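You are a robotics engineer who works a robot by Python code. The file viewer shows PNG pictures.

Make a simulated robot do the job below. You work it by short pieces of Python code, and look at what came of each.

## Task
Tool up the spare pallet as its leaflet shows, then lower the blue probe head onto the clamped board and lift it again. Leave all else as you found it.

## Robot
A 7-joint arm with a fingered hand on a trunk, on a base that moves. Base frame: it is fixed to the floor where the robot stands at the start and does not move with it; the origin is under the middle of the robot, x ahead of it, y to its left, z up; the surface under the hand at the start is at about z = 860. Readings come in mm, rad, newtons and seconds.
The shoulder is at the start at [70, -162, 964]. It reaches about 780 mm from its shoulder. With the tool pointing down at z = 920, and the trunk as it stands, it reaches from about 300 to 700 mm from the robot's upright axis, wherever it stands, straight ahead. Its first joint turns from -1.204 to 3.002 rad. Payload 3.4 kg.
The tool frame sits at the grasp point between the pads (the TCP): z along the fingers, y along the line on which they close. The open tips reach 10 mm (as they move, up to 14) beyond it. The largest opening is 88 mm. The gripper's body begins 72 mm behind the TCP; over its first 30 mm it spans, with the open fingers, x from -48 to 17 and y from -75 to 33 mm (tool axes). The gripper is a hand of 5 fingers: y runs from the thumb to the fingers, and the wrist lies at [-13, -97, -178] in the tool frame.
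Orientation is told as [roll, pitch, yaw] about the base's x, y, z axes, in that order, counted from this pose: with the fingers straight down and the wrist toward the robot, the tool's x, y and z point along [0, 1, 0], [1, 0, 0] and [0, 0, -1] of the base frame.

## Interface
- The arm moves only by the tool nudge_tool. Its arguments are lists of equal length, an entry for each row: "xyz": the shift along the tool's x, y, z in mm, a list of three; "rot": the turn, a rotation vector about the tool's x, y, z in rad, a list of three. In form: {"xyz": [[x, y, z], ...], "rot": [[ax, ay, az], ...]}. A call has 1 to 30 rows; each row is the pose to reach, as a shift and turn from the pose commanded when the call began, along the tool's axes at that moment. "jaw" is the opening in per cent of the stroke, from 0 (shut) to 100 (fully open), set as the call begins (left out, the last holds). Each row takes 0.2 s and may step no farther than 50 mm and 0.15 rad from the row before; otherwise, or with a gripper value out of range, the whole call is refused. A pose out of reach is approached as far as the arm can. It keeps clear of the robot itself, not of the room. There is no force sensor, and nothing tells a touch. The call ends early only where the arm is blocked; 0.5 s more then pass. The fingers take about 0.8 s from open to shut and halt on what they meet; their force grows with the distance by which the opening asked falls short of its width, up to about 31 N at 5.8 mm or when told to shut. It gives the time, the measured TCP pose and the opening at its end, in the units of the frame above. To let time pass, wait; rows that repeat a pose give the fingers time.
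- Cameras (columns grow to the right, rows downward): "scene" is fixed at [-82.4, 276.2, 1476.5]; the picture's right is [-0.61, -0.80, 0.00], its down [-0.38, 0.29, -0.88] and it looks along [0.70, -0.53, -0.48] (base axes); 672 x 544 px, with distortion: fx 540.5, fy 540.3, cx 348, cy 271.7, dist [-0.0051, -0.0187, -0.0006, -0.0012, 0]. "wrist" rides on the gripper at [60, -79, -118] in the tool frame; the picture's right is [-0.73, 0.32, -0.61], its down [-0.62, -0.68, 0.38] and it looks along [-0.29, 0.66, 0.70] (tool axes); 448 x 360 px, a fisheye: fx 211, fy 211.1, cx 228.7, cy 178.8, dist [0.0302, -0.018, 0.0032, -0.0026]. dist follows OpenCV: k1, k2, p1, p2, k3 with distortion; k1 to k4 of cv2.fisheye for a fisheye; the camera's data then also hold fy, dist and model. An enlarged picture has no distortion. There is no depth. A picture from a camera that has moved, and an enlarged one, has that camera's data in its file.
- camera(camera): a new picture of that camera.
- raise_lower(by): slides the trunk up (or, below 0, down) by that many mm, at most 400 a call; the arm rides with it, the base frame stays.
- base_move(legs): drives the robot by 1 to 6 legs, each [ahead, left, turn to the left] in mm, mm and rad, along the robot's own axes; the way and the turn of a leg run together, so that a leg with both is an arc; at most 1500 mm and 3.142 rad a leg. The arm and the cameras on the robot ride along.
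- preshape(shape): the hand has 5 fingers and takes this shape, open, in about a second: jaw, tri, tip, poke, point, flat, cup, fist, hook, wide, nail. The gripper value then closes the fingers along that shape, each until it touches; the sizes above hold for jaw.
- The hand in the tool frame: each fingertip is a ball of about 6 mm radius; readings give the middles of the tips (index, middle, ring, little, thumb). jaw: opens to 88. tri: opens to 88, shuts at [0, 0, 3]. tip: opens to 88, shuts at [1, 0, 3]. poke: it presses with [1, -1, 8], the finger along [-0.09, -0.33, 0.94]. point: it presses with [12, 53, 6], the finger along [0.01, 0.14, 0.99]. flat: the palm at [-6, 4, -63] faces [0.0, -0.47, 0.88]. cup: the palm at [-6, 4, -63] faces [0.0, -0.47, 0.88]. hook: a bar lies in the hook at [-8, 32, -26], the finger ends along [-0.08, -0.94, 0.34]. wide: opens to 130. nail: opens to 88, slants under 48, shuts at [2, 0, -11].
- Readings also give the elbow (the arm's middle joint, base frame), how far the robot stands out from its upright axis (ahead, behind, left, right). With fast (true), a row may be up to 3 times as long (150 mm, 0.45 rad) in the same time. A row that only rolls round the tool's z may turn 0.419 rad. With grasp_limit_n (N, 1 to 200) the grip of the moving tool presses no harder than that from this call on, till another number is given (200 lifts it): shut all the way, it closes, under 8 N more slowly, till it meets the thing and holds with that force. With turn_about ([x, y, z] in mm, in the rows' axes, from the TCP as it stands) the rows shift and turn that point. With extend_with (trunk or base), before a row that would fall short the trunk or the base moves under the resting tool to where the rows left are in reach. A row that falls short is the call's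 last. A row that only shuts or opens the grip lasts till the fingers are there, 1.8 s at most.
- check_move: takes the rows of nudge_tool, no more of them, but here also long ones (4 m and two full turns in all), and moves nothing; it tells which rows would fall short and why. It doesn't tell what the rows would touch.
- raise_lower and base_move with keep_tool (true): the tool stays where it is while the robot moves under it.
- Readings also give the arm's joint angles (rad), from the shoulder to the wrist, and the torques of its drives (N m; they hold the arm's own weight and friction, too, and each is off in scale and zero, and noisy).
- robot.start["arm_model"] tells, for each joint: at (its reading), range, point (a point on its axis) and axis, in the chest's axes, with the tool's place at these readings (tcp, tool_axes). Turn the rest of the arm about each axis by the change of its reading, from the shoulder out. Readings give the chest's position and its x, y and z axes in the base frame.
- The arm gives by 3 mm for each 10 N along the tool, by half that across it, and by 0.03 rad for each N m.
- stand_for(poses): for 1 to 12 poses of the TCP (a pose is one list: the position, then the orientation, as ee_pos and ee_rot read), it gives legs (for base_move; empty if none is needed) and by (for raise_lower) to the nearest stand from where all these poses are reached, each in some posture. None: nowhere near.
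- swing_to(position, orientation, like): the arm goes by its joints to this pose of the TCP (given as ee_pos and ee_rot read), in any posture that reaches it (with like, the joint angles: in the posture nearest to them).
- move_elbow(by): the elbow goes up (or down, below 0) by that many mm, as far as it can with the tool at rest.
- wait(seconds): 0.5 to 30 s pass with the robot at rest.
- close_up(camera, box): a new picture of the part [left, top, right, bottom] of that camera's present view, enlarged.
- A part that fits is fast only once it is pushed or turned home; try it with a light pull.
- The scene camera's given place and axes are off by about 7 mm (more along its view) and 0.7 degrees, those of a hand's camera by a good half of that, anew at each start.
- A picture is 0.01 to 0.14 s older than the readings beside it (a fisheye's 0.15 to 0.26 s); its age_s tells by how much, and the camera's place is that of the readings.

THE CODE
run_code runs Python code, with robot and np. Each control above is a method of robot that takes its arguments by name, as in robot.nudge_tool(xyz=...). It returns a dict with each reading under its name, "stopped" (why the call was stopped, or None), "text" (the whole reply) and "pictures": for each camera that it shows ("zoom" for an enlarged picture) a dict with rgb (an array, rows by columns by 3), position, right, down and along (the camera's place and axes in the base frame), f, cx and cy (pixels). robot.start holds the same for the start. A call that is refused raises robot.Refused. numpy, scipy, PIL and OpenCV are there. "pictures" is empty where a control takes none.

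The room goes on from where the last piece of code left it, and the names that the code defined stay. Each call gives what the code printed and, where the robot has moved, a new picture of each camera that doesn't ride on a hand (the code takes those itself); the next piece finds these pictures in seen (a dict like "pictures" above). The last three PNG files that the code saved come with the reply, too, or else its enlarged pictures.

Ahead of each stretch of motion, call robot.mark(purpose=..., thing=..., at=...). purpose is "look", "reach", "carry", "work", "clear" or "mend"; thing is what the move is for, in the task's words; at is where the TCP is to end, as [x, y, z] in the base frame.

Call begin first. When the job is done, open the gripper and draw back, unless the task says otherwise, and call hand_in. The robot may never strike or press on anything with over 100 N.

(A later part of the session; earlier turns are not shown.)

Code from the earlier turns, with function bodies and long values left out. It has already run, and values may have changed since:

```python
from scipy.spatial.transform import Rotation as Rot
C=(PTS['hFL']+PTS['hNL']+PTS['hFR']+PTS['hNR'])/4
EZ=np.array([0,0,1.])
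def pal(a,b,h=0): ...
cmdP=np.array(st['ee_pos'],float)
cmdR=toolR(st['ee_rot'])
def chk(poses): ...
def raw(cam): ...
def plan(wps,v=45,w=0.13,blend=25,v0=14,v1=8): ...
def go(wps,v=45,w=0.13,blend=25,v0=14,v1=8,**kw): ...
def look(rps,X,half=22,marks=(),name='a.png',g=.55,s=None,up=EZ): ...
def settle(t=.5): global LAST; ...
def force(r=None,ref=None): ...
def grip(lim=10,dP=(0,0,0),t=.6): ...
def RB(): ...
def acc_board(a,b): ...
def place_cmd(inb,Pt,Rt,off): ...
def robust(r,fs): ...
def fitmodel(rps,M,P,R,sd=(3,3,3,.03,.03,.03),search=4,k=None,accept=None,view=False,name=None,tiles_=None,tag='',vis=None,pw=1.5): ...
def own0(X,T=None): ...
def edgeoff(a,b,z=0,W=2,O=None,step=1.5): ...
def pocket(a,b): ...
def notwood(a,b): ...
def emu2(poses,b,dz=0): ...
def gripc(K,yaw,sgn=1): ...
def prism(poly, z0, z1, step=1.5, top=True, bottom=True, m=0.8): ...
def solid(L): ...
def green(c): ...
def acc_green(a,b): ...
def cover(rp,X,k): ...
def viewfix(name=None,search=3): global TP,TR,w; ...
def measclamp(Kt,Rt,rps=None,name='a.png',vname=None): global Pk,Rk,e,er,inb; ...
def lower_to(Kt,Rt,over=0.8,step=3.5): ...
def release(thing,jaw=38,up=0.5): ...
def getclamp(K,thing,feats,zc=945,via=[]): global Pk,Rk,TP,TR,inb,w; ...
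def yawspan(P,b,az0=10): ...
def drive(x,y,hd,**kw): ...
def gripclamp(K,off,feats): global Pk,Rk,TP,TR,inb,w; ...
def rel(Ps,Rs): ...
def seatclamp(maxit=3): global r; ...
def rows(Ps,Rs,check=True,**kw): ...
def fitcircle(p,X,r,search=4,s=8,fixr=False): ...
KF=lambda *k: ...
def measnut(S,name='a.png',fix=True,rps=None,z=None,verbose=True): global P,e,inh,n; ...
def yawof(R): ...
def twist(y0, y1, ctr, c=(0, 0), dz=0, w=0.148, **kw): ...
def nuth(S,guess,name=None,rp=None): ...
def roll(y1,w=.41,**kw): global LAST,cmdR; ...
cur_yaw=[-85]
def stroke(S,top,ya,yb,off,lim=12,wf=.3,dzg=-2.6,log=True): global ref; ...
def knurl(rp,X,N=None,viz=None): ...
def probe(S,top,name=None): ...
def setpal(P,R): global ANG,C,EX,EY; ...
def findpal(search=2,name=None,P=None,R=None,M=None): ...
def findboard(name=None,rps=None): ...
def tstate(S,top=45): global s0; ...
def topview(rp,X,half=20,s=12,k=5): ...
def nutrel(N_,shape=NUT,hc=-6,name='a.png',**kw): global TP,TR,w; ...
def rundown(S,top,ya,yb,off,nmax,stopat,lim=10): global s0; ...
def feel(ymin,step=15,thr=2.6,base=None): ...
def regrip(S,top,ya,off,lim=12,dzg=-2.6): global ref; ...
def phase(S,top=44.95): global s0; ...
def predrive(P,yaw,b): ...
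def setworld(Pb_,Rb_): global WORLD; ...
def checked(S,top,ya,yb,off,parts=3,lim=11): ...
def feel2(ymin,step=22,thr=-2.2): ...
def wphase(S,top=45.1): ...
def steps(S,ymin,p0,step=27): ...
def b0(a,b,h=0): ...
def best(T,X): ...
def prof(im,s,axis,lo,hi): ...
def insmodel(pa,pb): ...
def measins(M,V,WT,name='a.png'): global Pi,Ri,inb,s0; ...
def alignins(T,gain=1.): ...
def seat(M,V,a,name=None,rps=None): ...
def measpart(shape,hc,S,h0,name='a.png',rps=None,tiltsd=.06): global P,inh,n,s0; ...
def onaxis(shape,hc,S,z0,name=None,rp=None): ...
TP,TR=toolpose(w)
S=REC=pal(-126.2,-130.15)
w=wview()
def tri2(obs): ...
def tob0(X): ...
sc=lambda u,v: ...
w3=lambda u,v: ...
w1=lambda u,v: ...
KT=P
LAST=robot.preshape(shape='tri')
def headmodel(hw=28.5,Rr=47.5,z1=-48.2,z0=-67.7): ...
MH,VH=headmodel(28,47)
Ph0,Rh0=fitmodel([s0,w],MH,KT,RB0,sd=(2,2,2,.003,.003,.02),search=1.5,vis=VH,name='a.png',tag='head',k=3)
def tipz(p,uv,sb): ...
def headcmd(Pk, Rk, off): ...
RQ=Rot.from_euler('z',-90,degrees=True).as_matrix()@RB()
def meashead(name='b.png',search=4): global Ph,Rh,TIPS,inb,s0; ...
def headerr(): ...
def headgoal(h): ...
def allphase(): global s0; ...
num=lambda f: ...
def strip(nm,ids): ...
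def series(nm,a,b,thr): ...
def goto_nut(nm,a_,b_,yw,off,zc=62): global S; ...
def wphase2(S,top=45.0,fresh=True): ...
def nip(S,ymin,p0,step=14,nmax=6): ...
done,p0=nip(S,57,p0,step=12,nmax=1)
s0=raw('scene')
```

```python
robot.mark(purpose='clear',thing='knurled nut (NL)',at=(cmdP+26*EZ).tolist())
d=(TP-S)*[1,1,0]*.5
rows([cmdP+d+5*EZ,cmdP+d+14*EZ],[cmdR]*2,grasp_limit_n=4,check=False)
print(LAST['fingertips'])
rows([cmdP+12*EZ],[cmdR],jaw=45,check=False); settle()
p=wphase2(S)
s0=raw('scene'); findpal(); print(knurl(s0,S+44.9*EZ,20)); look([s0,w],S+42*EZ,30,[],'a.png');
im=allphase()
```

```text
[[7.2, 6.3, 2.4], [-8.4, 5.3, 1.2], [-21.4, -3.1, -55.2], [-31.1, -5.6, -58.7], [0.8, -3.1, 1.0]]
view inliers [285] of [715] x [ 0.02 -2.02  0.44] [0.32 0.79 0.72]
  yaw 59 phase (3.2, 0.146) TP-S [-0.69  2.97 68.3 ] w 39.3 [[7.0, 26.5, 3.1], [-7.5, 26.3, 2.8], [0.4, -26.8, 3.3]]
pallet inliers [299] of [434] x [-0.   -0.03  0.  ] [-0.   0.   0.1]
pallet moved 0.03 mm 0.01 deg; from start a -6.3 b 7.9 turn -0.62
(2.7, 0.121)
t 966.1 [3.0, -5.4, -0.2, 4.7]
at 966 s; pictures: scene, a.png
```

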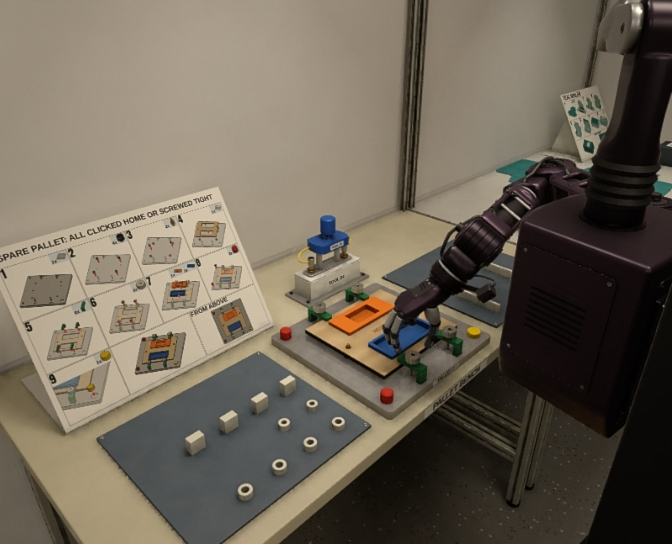

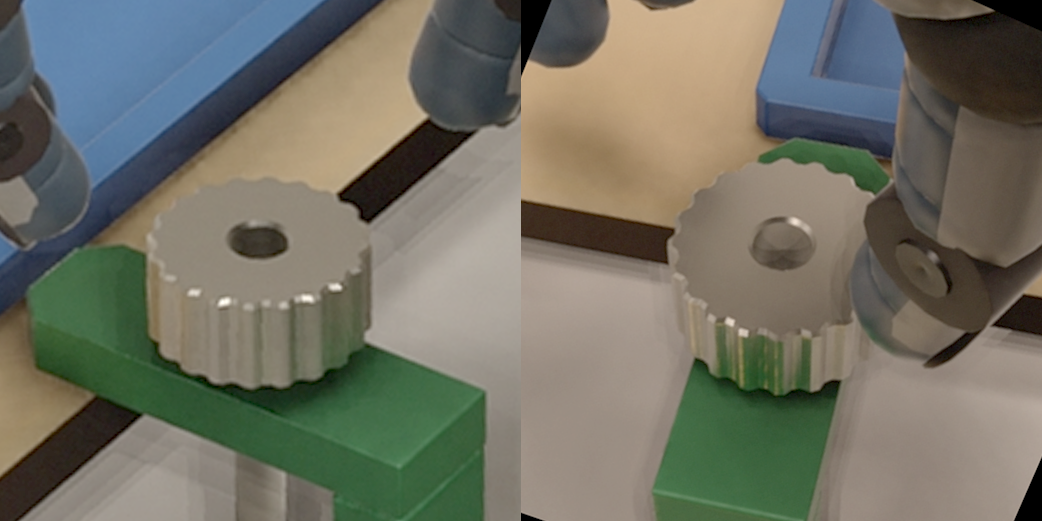

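```python
goto_nut('FL',117,55.05,45,np.array([-1.3,2.2,-.5]))
settle(); viewfix(); print('TP-S',TP-S, 'TP-cmd',TP-cmdP)
p_=wphase2(S,fresh=False)
s0=raw('scene'); look([s0,w],S+42*EZ,30,[],'a.png');
```

```text
t 968.7 pos [686.1, -239.9, 931.3] rot [0.002, -0.004, 0.785] w 39.3 stopped None
view inliers [124] of [328] x [-0.1  -0.02 -0.42] [ 0.25 -0.58  0.75]
corr [  0.68  -1.66 -12.72]
view inliers [132] of [323] x [ 0.75  1.06 -1.21] [0.78 0.09 0.35]
TP-S [-0.06 -0.26 42.15] TP-cmd [ 0.66 -1.06  1.38]
  yaw 45 phase (-2.1, 0.081) TP-S [-0.06 -0.26 42.15] w 39.3 [[7.0, 26.5, 3.1], [-7.5, 26.3, 2.8], [-0.5, -26.6, 3.5]]
at 971 s; pictures: scene, a.png
```

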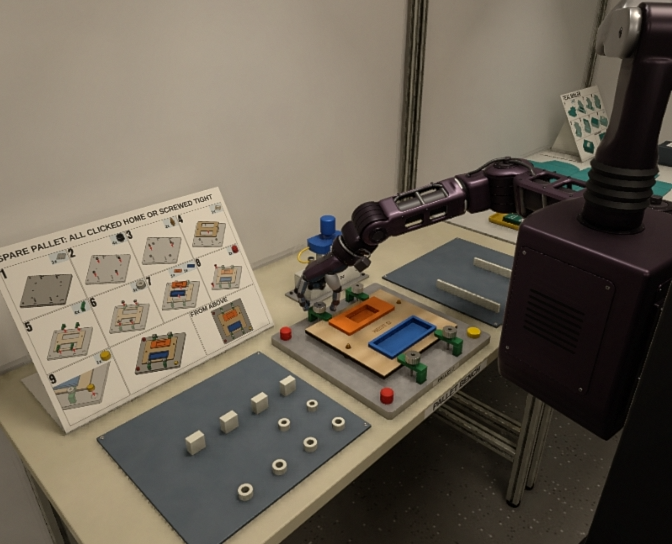

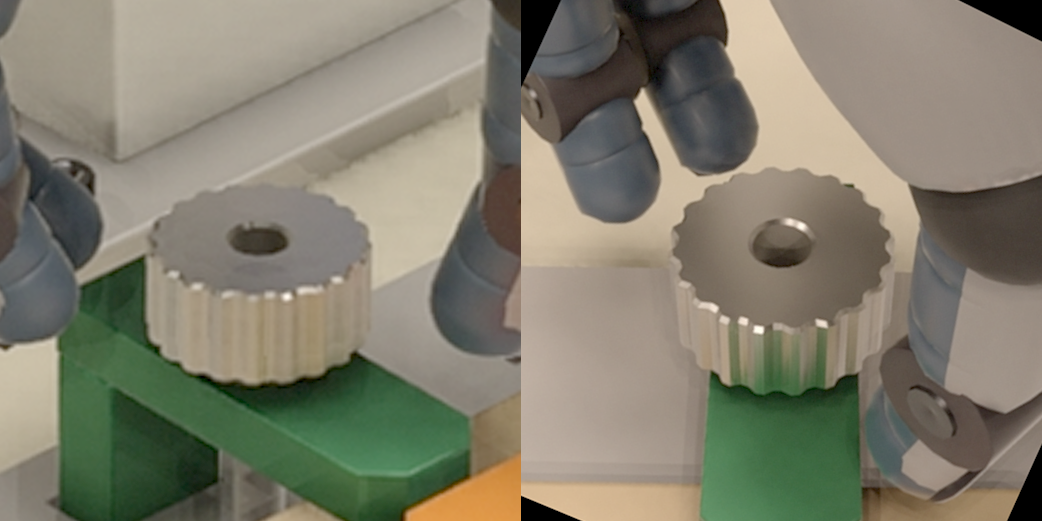

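```python
rows([cmdP],[cmdR],jaw=0,grasp_limit_n=19); settle(); p0=wphase2(S)
done,p0=nip(S,0,p0,step=13,nmax=3); print(done)
s0=raw('scene'); findpal(); print(knurl(s0,S+44.9*EZ,20)); look([s0,w],S+42*EZ,30,[],'a.png');
```

```text
view inliers [128] of [324] x [ 0.61  0.97 -1.21] [0.69 0.19 0.38]
  yaw 45 phase (-0.1, 0.124) TP-S [-0.59 -0.26 41.95] w 17.3 [[7.4, 14.6, 2.6], [-7.7, 13.8, 3.4], [0.3, -16.1, 1.7]]
view inliers [152] of [330] x [-0.57  0.58 -0.28] [ 1.49 -0.21  0.08]
  yaw 32 phase (-1.3, 0.153) TP-S [-1.07  0.73 42.29] w 16.2 [[7.4, 14.6, 2.6], [-7.3, 14.3, 2.6], [-2.9, -16.6, 1.7]]
     turned -1.2 sum -1.2
view inliers [164] of [351] x [0.92 0.61 0.56] [ 1.38 -0.46  0.1 ]
  yaw 19 phase (-5.2, 0.107) TP-S [-0.95  1.07 42.02] w 16.4 [[7.6, 13.0, 3.1], [-7.8, 15.5, 3.1], [-3.6, -15.6, 2.6]]
     turned -3.9 sum -5.1
view inliers [157] of [370] x [ 0.15  0.24 -0.52] [0.78 0.15 3.29]
  yaw 6 phase (-6.0, 0.051) TP-S [ 3.41  4.13 40.98] w 12.0 [[7.2, 9.6, 1.9], [-8.6, 12.5, 1.4], [11.9, 5.7, -5.2]]
     turned -0.8 sum -5.9
True
pallet inliers [317] of [434] x [-0.    0.01  0.  ] [ 0.    0.   -0.05]
pallet moved 0.01 mm -0.00 deg; from start a -6.3 b 7.9 turn -0.62
(4.5, 0.085)
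at 976 s; pictures: scene, a.png
```

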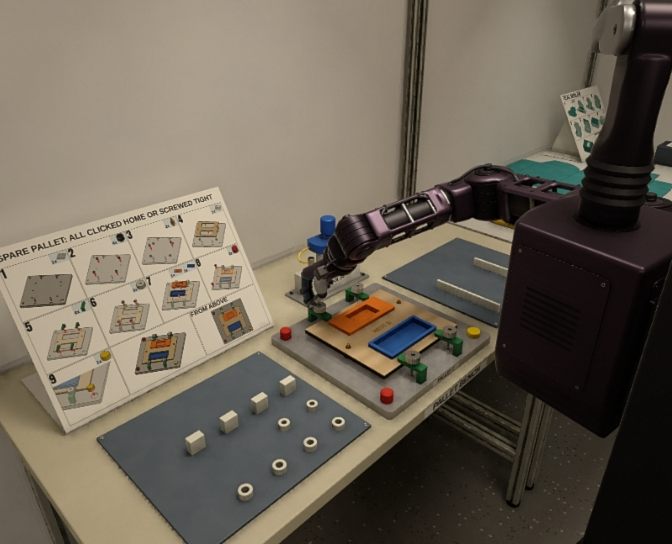

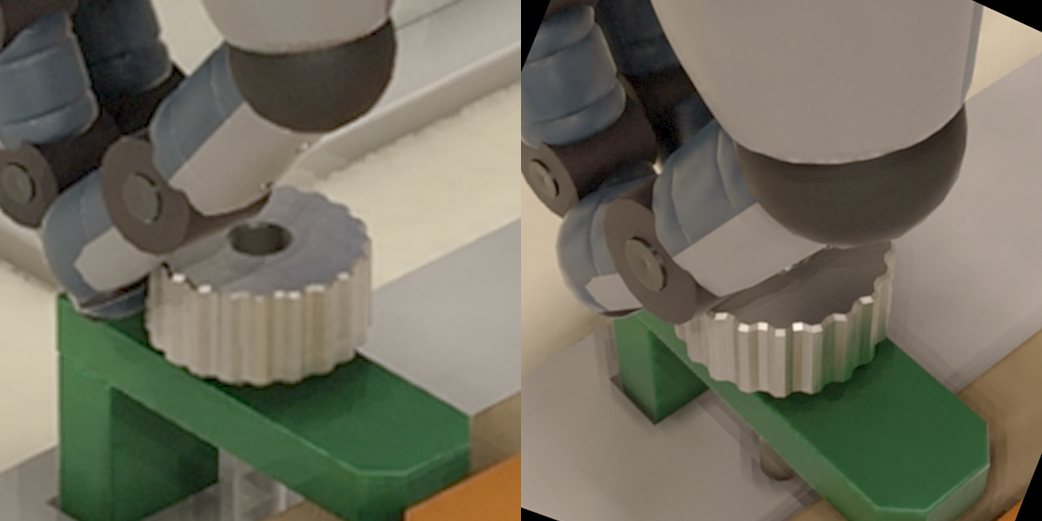

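```python
robot.mark(purpose='clear',thing='knurled nut (FL)',at=(cmdP+26*EZ).tolist())
d=(TP-S)*[1,1,0]*.5
rows([cmdP+d+5*EZ,cmdP+d+14*EZ],[cmdR]*2,grasp_limit_n=4,check=False)
goto_nut('FR',117,-55.05,40,np.array([-1.0,1.2,-.8]))
settle(); viewfix(); print('TP-S',TP-S, 'TP-cmd',TP-cmdP)
p_=wphase2(S,fresh=False)
im=allphase(); findpal(); look([s0,w],S+42*EZ,30,[],'a.png');
```

```text
t 979.5 pos [702.8, -349.4, 930.0] rot [0.002, 0.0, 0.702] w 38.0 stopped None
view inliers [205] of [419] x [ 1.92 -0.26  0.72] [0.98 0.39 1.35]
corr [  0.97  -0.5  -11.79]
view inliers [186] of [401] x [ 2.07  0.02 -0.4 ] [0.12 0.24 1.86]
TP-S [ 0.46  0.16 41.83] TP-cmd [ 0.64 -0.61  0.42]
  yaw 40 phase (4.7, 0.102) TP-S [ 0.46  0.16 41.83] w 38.0 [[6.9, 24.7, 2.8], [-6.7, 26.2, 3.5], [0.6, -25.3, 2.0]]
t 981.2 [3.6, -5.1, 4.9, 4.1]
pallet inliers [303] of [434] x [-0.01 -0.01  0.  ] [-0.    0.    0.03]
pallet moved 0.01 mm 0.00 deg; from start a -6.3 b 7.9 turn -0.62
at 981 s; pictures: scene, a.png
```

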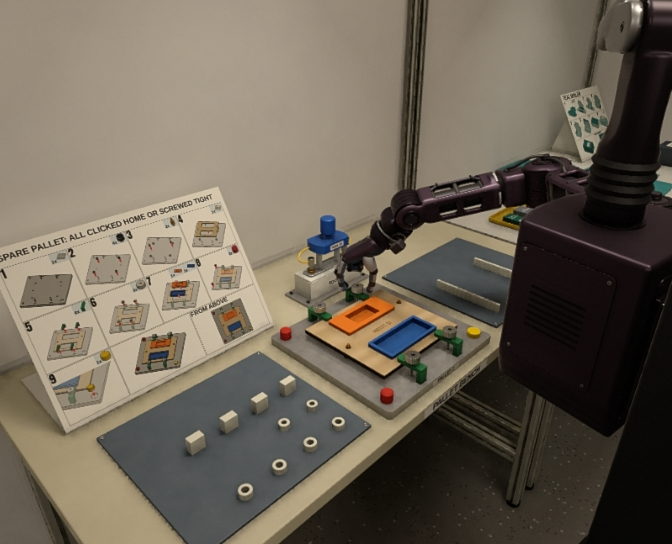

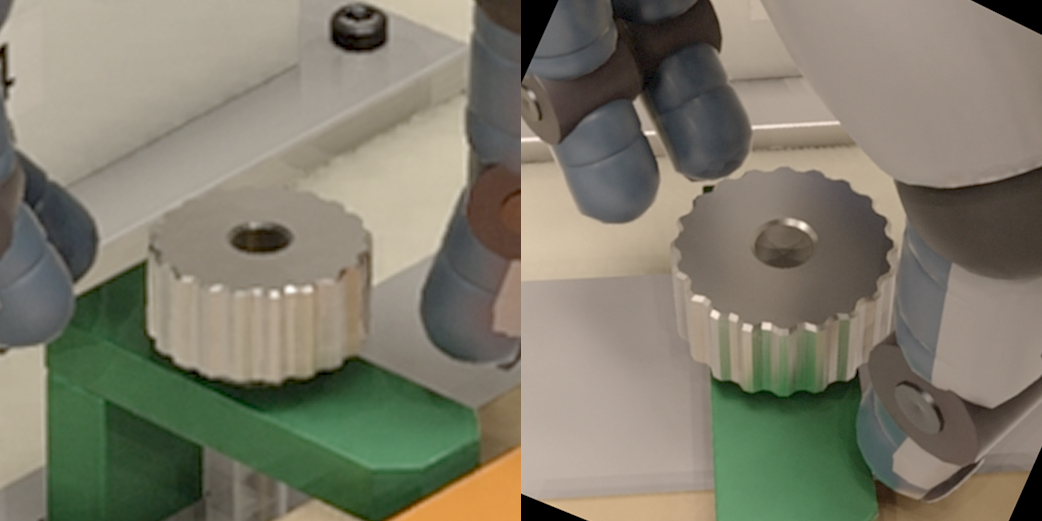

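```python
rows([cmdP],[cmdR],jaw=0,grasp_limit_n=19); settle(); p0=wphase2(S)
done,p0=nip(S,0,p0,step=14,nmax=2); print(done)
s0=raw('scene'); findpal(); print(knurl(s0,S+44.9*EZ,20)); look([s0,w],S+42*EZ,30,[],'a.png');
```

```text
view inliers [193] of [402] x [ 1.89  0.02 -0.52] [ 0.25 -0.15  1.51]
  yaw 40 phase (7.2, 0.089) TP-S [-0.03 -0.36 41.51] w 15.8 [[8.7, 15.1, 2.6], [-7.0, 13.6, 3.2], [-0.6, -16.3, 3.0]]
view inliers [163] of [368] x [ 0.77 -0.12 -0.13] [ 1.04 -0.34  0.42]
  yaw 26 phase (6.4, 0.152) TP-S [-0.65  0.91 41.58] w 15.0 [[7.4, 13.2, 3.7], [-6.5, 15.3, 4.0], [-2.6, -15.7, 3.2]]
     turned -0.8 sum -0.8
view inliers [133] of [356] x [1.47 0.05 0.07] [ 0.13 -0.48  0.97]
  yaw 12 phase (-3.5, 0.133) TP-S [ 0.12 -0.32 42.06] w 14.3 [[7.4, 13.2, 3.7], [-9.8, 13.2, 3.0], [-1.7, -15.5, 3.3]]
     turned -9.9 sum -10.7
False
pallet inliers [305] of [434] x [0.01 0.   0.  ] [ 0.    0.   -0.02]
pallet moved 0.01 mm -0.00 deg; from start a -6.3 b 7.9 turn -0.62
(-0.8, 0.091)
at 985 s; pictures: scene, a.png
```

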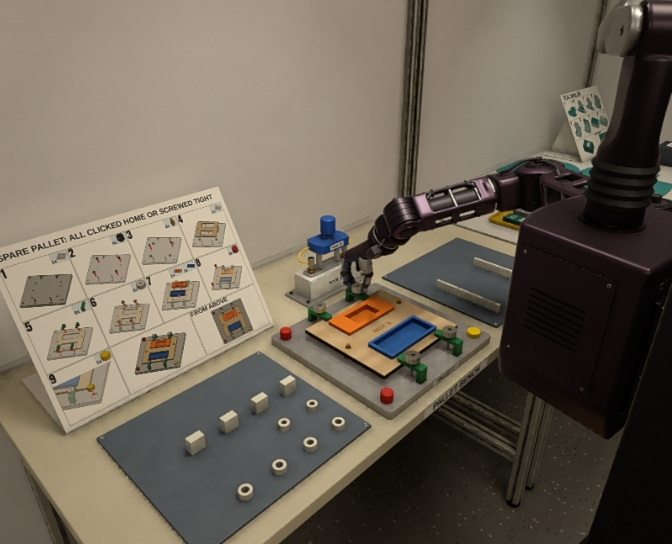

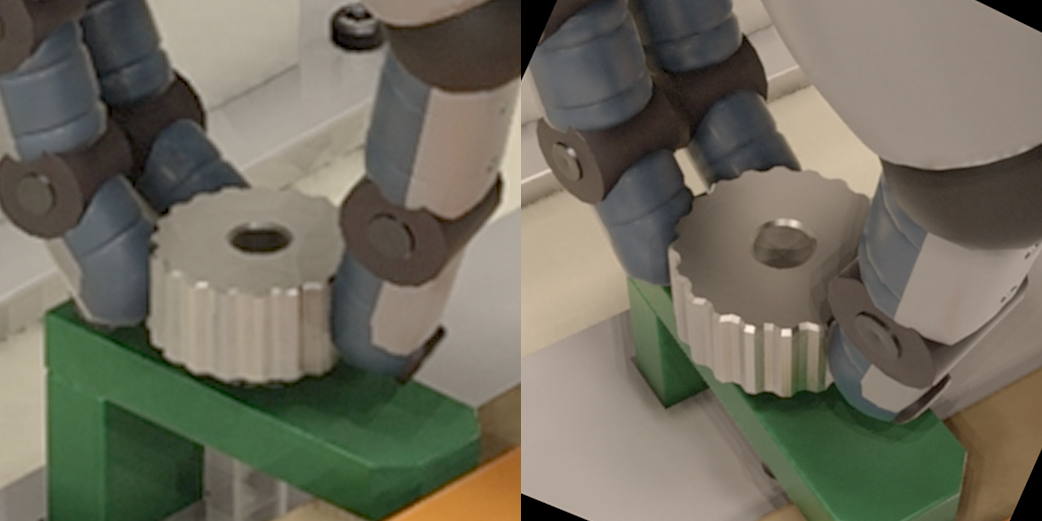

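```python
done,p0=nip(S,0,p0,step=7,nmax=1); print(done)
s0=raw('scene'); findpal(); print(knurl(s0,S+44.9*EZ,20)); look([s0,w],S+42*EZ,30,[],'a.png');
```

```text
view inliers [156] of [348] x [ 1.69 -0.29  0.12] [-0.02 -1.15  0.44]
  yaw 5 phase (-4.2, 0.138) TP-S [ 0.73 -2.61 42.09] w 13.5 [[8.8, 13.9, 2.6], [-5.9, 13.0, 2.6], [-1.5, -17.0, 2.0]]
     turned -0.7 sum -0.7
False
pallet inliers [307] of [434] x [-0.  0.  0.] [0.   0.   0.01]
pallet moved 0.00 mm 0.00 deg; from start a -6.3 b 7.9 turn -0.62
(-3.8, 0.115)
at 987 s; pictures: scene, a.png
```

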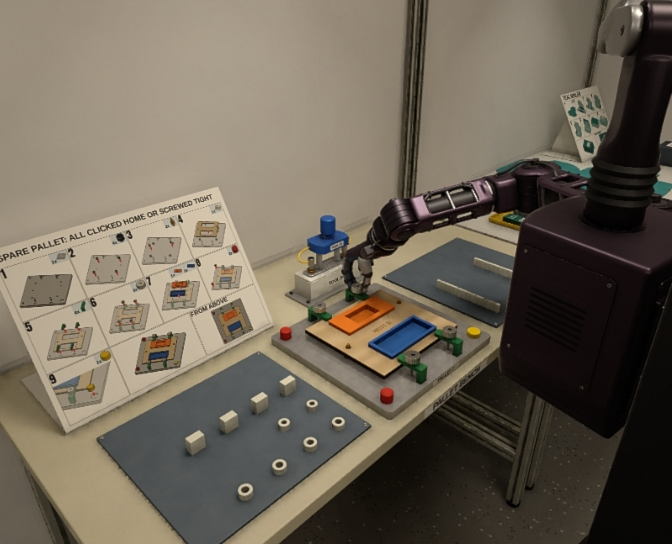

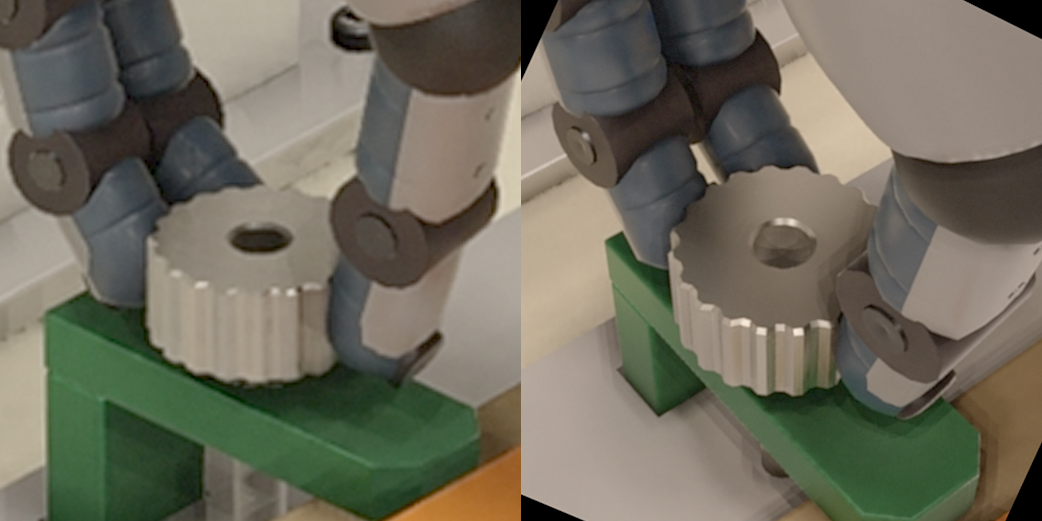

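```python
release('knurled nut (FR)',jaw=45,up=1)
robot.mark(purpose='reach',thing='blue probe head',at=(KT-13.5*EZ).tolist())
print(KT,Ph0,cmdP)
Pa=KT+22*EZ+np.array([-1.5,1.5,0])
Ps,Rs=plan([(cmdP+[0,0,45],None),([Pa[0]-95,Pa[1]+8,Pa[2]+12],30),([Pa[0]-20,Pa[1],Pa[2]+12],35),(Pa,35)],45,.13,25,14,8)
print(np.round(Ps,1))
```

```text
[ 828.78 -361.62 1032.42] [ 828.37 -361.64 1032.63] [ 704.7  -349.46  919.47]
[[ 704.7 -349.5  939.7]
 [ 707.9 -349.8  974.4]
 [ 717.8 -350.7 1013. ]
 [ 729.2 -351.8 1051.2]
 [ 763.3 -355.4 1066.4]
 [ 795.3 -358.8 1065.9]
 [ 816.7 -360.1 1060.7]
 [ 827.3 -360.1 1054.4]]
at 988 s; pictures: scene
```

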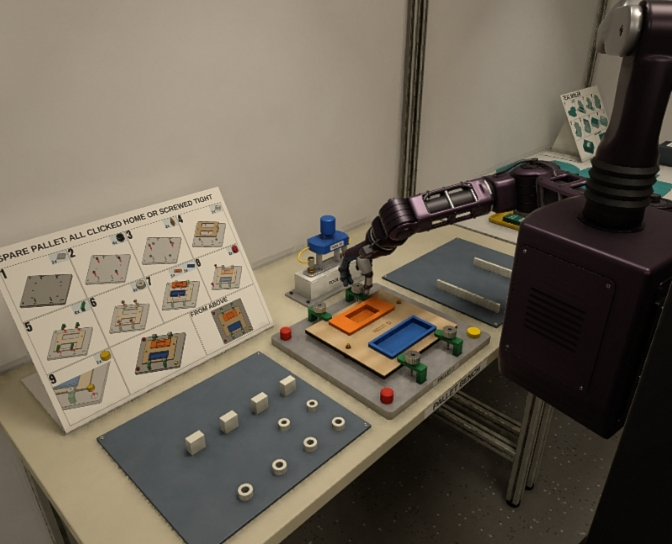

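```python
rows(Ps[:2],Rs[:2],jaw=45)
rows(Ps[2:],Rs[2:],jaw=60); cur_yaw[0]=35; settle()
im=allphase(); viewfix(search=4)
Ph,Rh=fitmodel([s0,w],MH,Ph0,Rh0,sd=(3,3,3,.05,.05,.05),search=3,vis=VH,name='b.png',tag='head',k=3)
print(Ph,Ph0,TP,TP-cmdP); headerr()
look([s0,w],KT,45,[],'a.png');
```

```text
t 991.0 [3.9, -4.7, 5.2, -2.2]
view inliers [142] of [275] x [0.64 0.33 0.63] [0.08 0.05 0.47]
head inliers [131, 60] of [252, 252] x [ 0.57 -0.5   0.01] [ 0.52 -0.73  3.08]
[ 828.94 -362.14 1032.64] [ 828.37 -361.64 1032.63] [ 828.35 -360.57 1054.12] [ 1.07 -0.45 -0.3 ]
tips [[0.44, -0.52, 0.03], [0.77, -0.52, -0.01]]
plate [[0.41, -0.54, 0.03], [0.73, -0.54, -0.01]]
rot [ 0.02 -0.05  0.18]
at 991 s; pictures: scene, b.png, a.png
```

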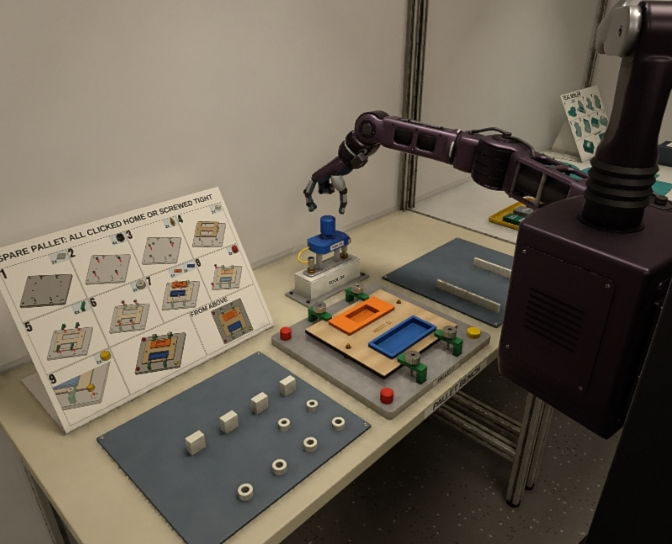

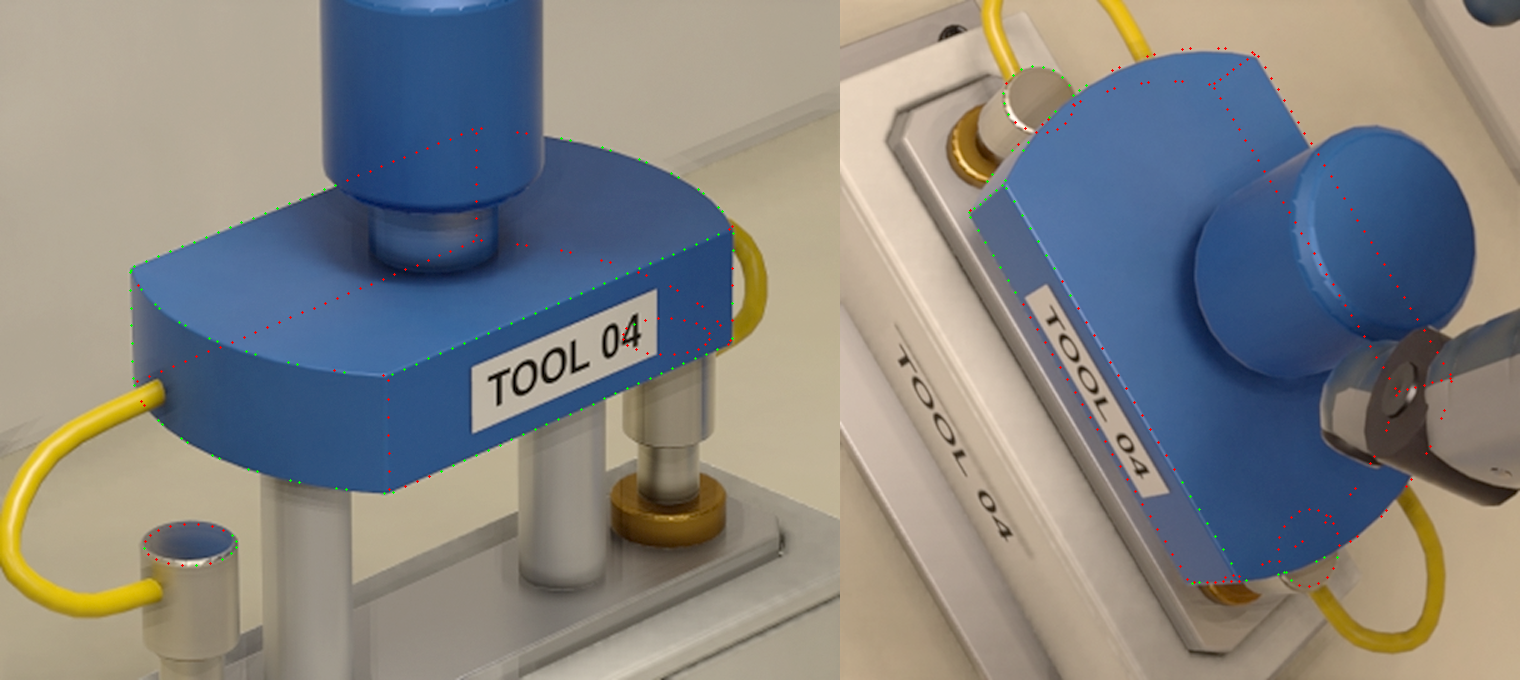

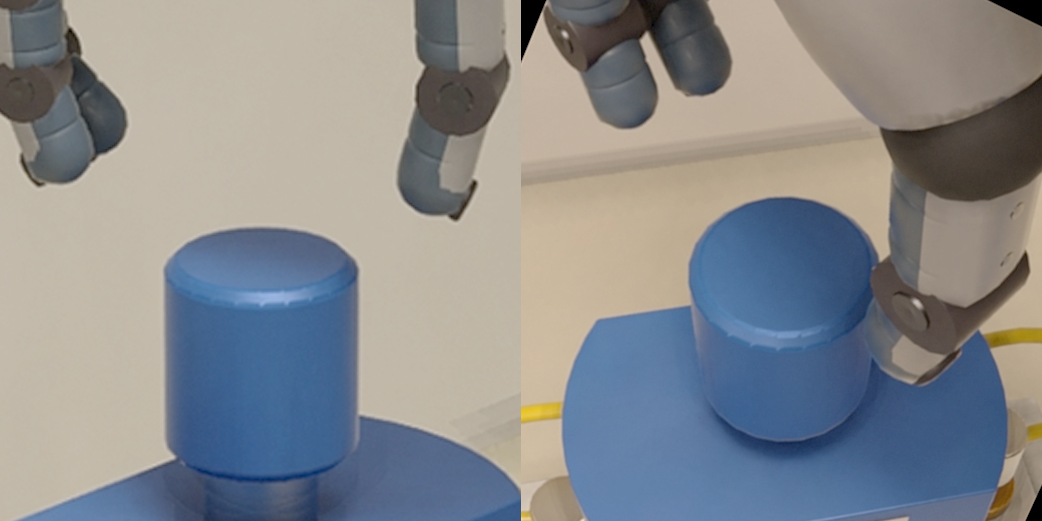

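```python
e_=(KT-13.5*EZ)-TP; print(e_)
P1=cmdP+e_*[.85,.85,1]
go([(P1,35)],v=20,v0=10,v1=6); settle()
viewfix(search=4); print('TP-KT',TP-KT)
grip(16)
viewfix(search=4); inb=(TR.T@(Ph-TP),TR.T@Rh); meashead('b.png'); headerr()
```

```text
[  0.43  -1.05 -35.2 ]
t 992.0 pos [829.4, -360.8, 1020.2] rot [0.001, 0.003, 0.61] w 51.3 stopped None
view inliers [142] of [257] x [0.48 0.91 1.34] [ 0.55 -0.53 -0.03]
TP-KT [ 0.31  0.06 -9.57]
grip 27.2 [[7.7, 17.4, 3.3], [-8.2, 18.9, 3.1], [-21.0, -5.8, -51.1], [-30.4, -6.9, -56.1], [0.0, -22.7, 1.9]]
view inliers [143] of [257] x [0.97 0.04 1.33] [ 0.22 -0.61 -0.34]
view inliers [140] of [256] x [0.92 0.07 1.16] [ 0.23 -0.59 -0.55]
head inliers [128, 69] of [252, 252] x [ 0.9  -0.5  -0.31] [ -1.47  -0.76 -11.  ]
tips [[238.3, -34.3, -6.7], [239.0, -139.3, -6.7]] in hand [ -2.54  -0.68 -10.07] TP-cmd [1.21 0.88 2.89] w 27.2 up [-0.  0.  1.]
tips [[1.87, -1.4, -0.54], [1.01, -1.4, -0.41]]
plate [[1.81, -1.35, -0.54], [0.96, -1.35, -0.41]]
rot [-0.07 -0.07 -0.47]
at 995 s; pictures: scene, b.png
```

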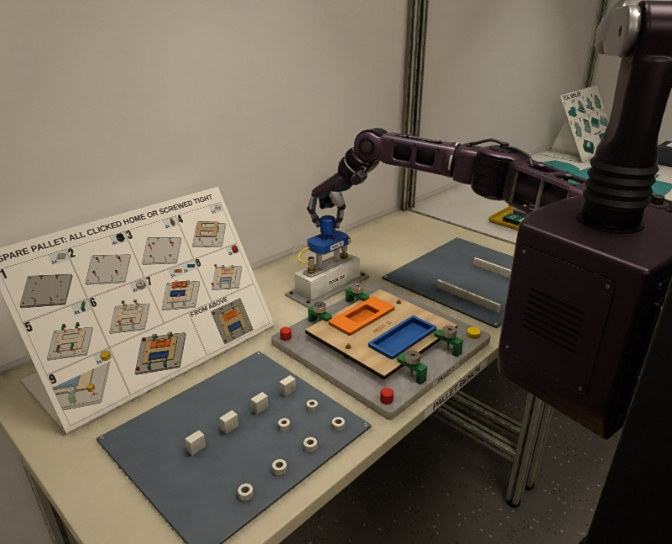

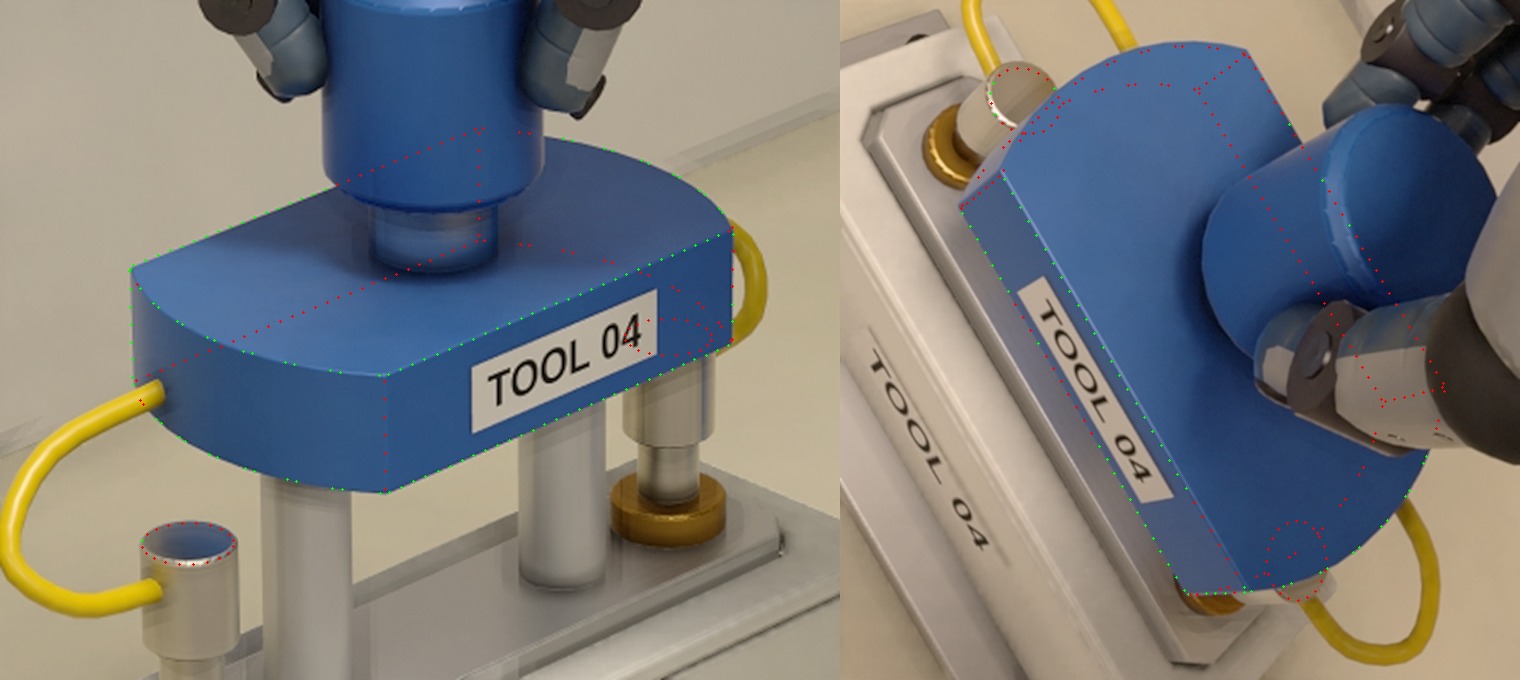

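```python
robot.mark(purpose='carry',thing='blue probe head',at=(cmdP+56*EZ).tolist())
Pgrip=cmdP.copy(); Rgrip=cmdR.copy()
go([(cmdP+58*EZ,35)],v=22,v0=6,v1=6); settle(.8)
meashead('b.png'); headerr(); print(LAST['fingertips'])
print('RQ' in globals(), np.degrees(Rot.from_matrix(RQ@Rh0.T).as_rotvec()))
```

```text
t 996.5 pos [827.0, -362.1, 1076.6] rot [0.001, 0.003, 0.61] w 23.6 stopped None
view inliers [133] of [288] x [ 1.39 -0.54 -0.82] [-0.56 -0.65  0.22]
head inliers [127, 68] of [252, 252] x [-0.17 -0.01  0.83] [ 4.43 18.59 17.94]
tips [[233.5, -33.8, 50.1], [236.1, -138.8, 49.3]] in hand [ -2.44  -0.82 -10.9 ] TP-cmd [0.52 0.01 0.44] w 23.6 up [ 0.02 -0.    1.  ]
tips [[-2.86, -0.91, 56.28], [-1.82, -0.9, 55.6]]
plate [[-2.2, -1.17, 56.27], [-1.15, -1.16, 55.59]]
rot [0.37 0.91 0.58]
[[8.2, 16.2, 2.8], [-8.2, 18.9, 3.1], [-21.3, -4.7, -54.8], [-30.2, -5.1, -59.1], [0.2, -21.7, 1.9]]
True [ -0.04  -0.   -90.86]
at 997 s; pictures: scene, b.png
```

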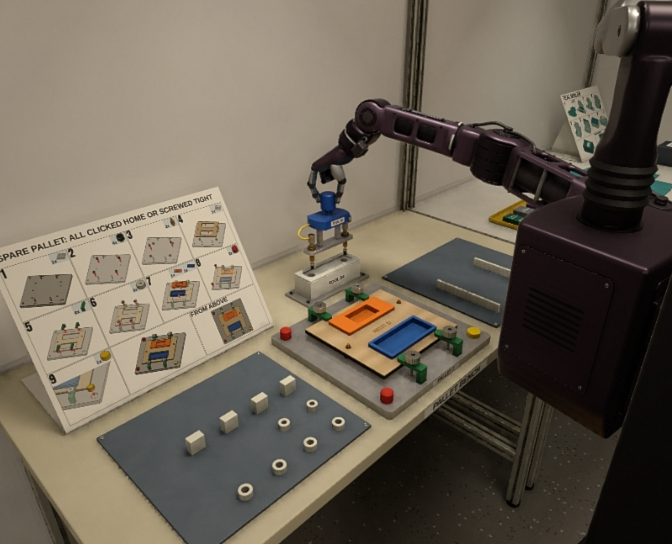

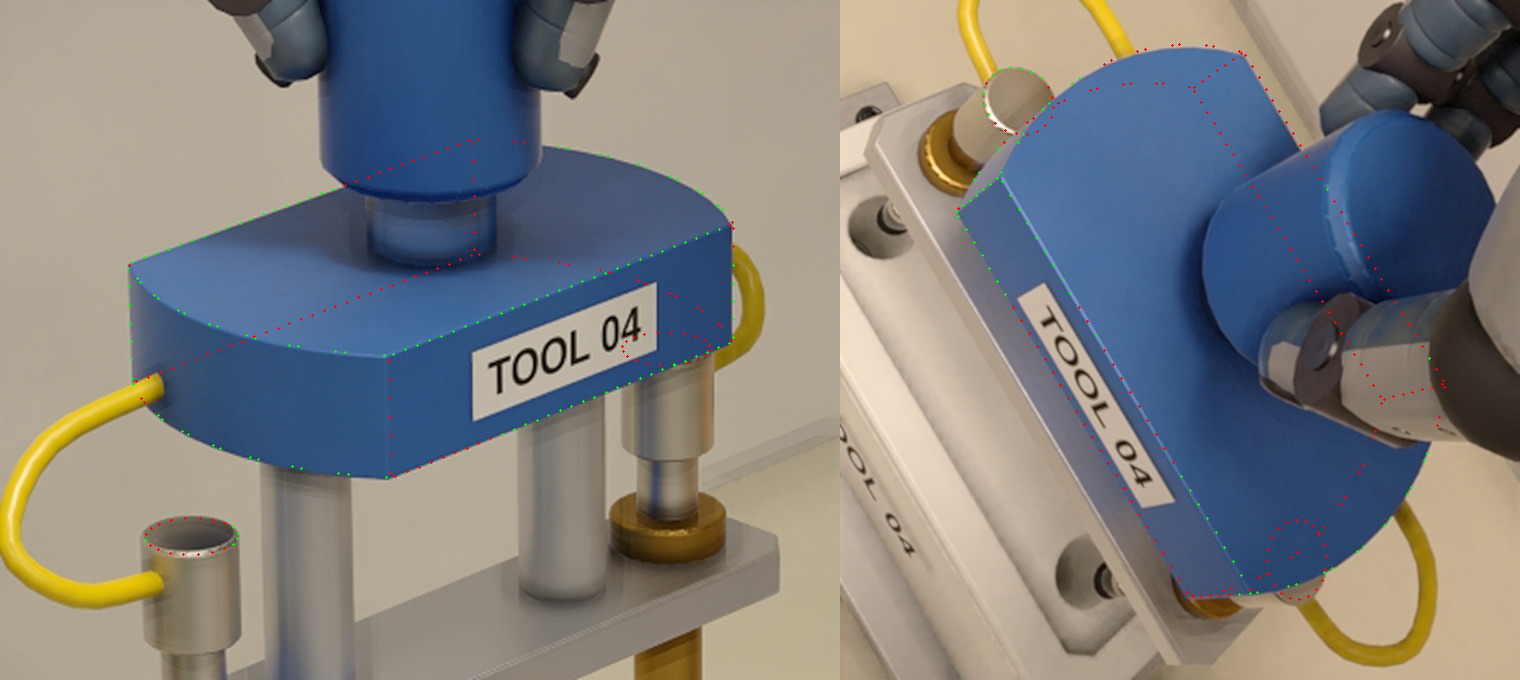

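```python
def tipgoal(Rk,h,a=0,b=0):
    dy=Rot.from_matrix(Rk@Rh.T).as_rotvec()[2]; dR=Rot.from_euler('z',dy).as_matrix(); m=TIPS.mean(0)
    return cmdP+(pal(a,b,h)+dR@(TP-m)-TP), dR@cmdR
Pg,Rg=tipgoal(RQ,42); print(Pg,yawof(Rg))
zt=cmdP[2]+(C[2]+68-TIPS[:,2].mean())
robot.mark(purpose='carry',thing='blue probe head',at=Pg.tolist())
wps=[([cmdP[0]-4,cmdP[1],zt],cmdR),([Pg[0]+25,Pg[1]-5,zt],Rg),([Pg[0],Pg[1],zt-8],Rg),(Pg,Rg)]
Ps,Rs=plan(wps,24,.12,14,6,4); print(len(Ps),np.round(Ps,0).tolist())
print(chk(list(zip(Ps,Rs)))['text'][:80])
```

```text
[ 582.02 -316.13 1069.5 ] -56.43172202671601
17 [[823.0, -361.0, 1091.0], [807.0, -358.0, 1095.0], [791.0, -355.0, 1095.0], [775.0, -352.0, 1095.0], [759.0, -349.0, 1095.0], [743.0, -346.0, 1095.0], [728.0, -343.0, 1095.0], [712.0, -340.0, 1095.0], [696.0, -337.0, 1095.0], [680.0, -335.0, 1095.0], [664.0, -332.0, 1095.0], [648.0, -329.0, 1095.0], [632.0, -326.0, 1095.0], [616.0, -323.0, 1095.0], [597.0, -319.0, 1092.0], [582.0, -316.0, 1079.0], [582.0, -316.0, 1069.0]]
every row is in reach
fingertips at the last pose, as now bent (base frame): [[5
at 997 s; pictures: scene
```

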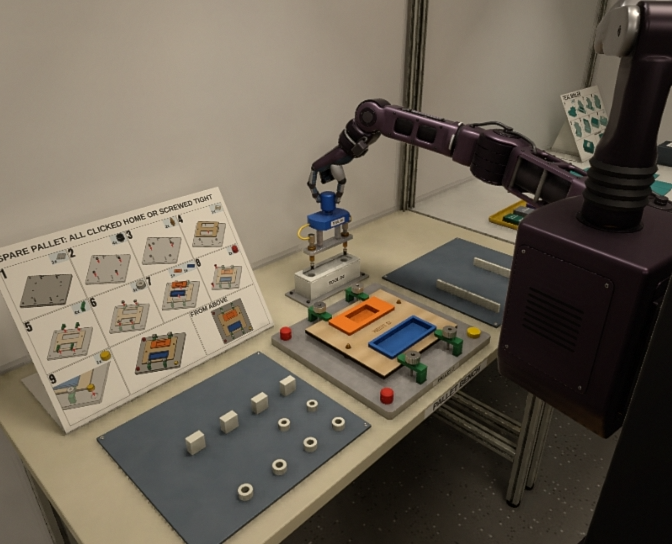

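```python
rows(Ps,Rs); cur_yaw[0]=yawof(cmdR); settle(.8)
meashead('b.png'); print(LAST['fingertips'])
print([np.round(RB().T@(t-C),1) for t in TIPS])
look([s0,w],pal(0,0,35),95,[TIPS,np.array([pal(-52.4,0,16),pal(52.4,0,16)])],'a.png',s=3.6);
```

```text
view inliers [217] of [802] x [ 0.34 -0.87  0.75] [-0.23 -1.83  0.41]
head inliers [99, 109] of [252, 252] x [-0.12  0.08 -0.6 ] [-0.4   6.19 19.5 ]
tips [[49.9, -0.2, 40.9], [-55.1, -2.7, 40.6]] in hand [ -2.5   -0.96 -10.3 ] TP-cmd [-0.98 -1.85 -0.16] w 23.6 up [-0.   -0.02  1.  ]
[[7.7, 14.5, 3.8], [-8.2, 18.9, 3.1], [-21.3, -4.7, -54.8], [-30.2, -5.1, -59.1], [-0.7, -21.9, 2.2]]
[array([49.9, -0.2, 40.9]), array([-55.1,  -2.7,  40.6])]
at 1002 s; pictures: scene, b.png, a.png
```

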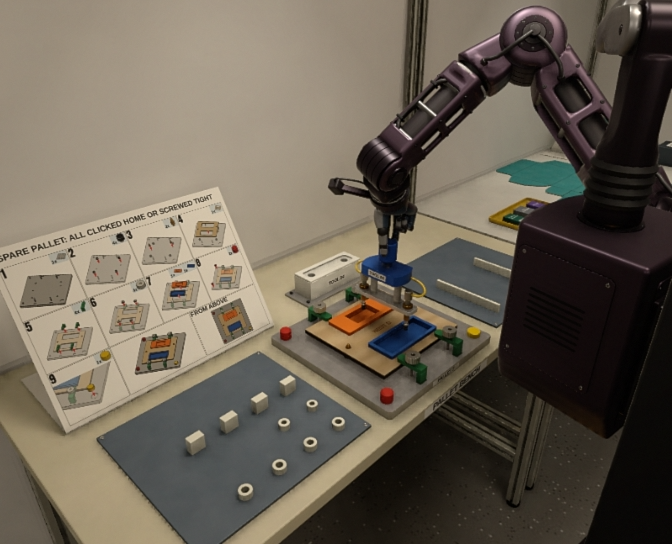

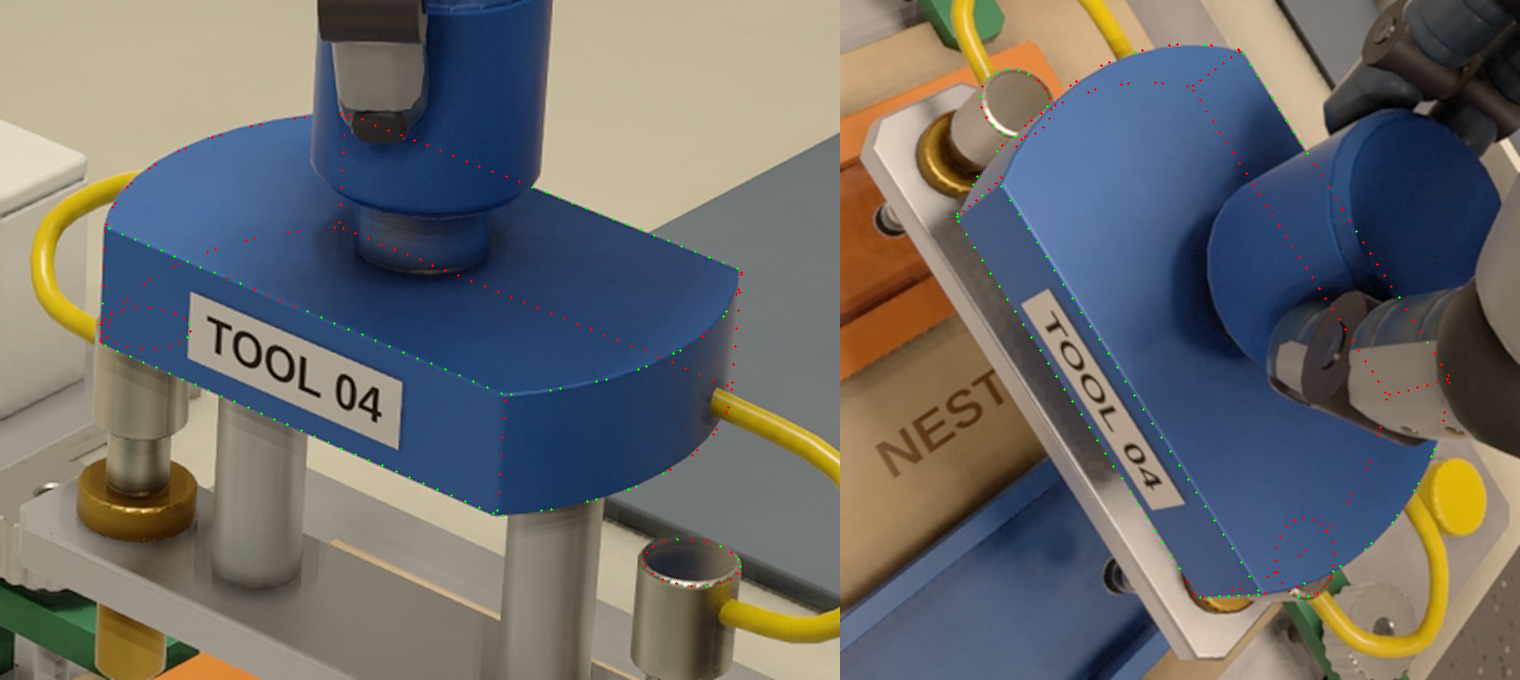

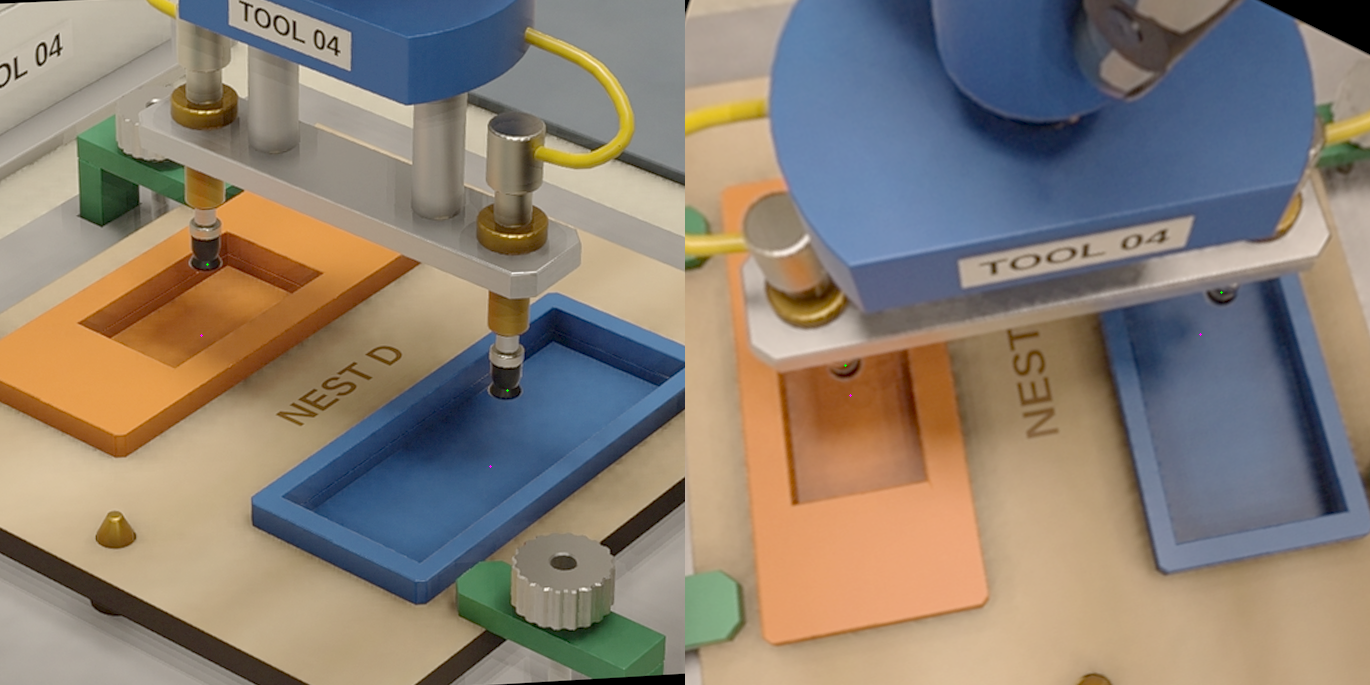

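```python
ref=LAST
Pg,Rg=tipgoal(RQ,16-7.5); Pm,_=tipgoal(RQ,23)
robot.mark(purpose='work',thing='blue probe head onto the clamped board',at=Pg.tolist())
rows([(cmdP+Pm)/2+(Pm-cmdP)*[.25,.25,0],Pm,Pm-5.5*EZ,Pm-9*EZ,Pm-12*EZ,Pg],[Rg]*6,check=False); settle(1.0)
print('F',force(ref=ref)); meashead('b.png'); print(LAST['fingertips'])
look([s0,w],pal(0,0,35),95,[TIPS],'a.png',s=3.6);
```

```text
F [-0.87  0.11 -6.6 ]
view inliers [224] of [795] x [-0.92 -0.92  0.66] [ 0.05 -0.38  1.53]
head inliers [119, 111] of [252, 252] x [0.08 0.37 0.81] [-4.09  0.21  0.59]
tips [[51.8, 0.2, 12.6], [-53.2, 0.4, 12.6]] in hand [ -2.23  -1.23 -11.11] TP-cmd [-1.49 -1.42  3.14] w 23.8 up [ 0.   -0.01  1.  ]
[[7.7, 14.5, 3.8], [-6.4, 16.4, 3.7], [-21.3, -4.7, -54.8], [-30.2, -5.1, -59.1], [0.0, -21.8, 1.6]]
at 1005 s; pictures: scene, b.png, a.png
```

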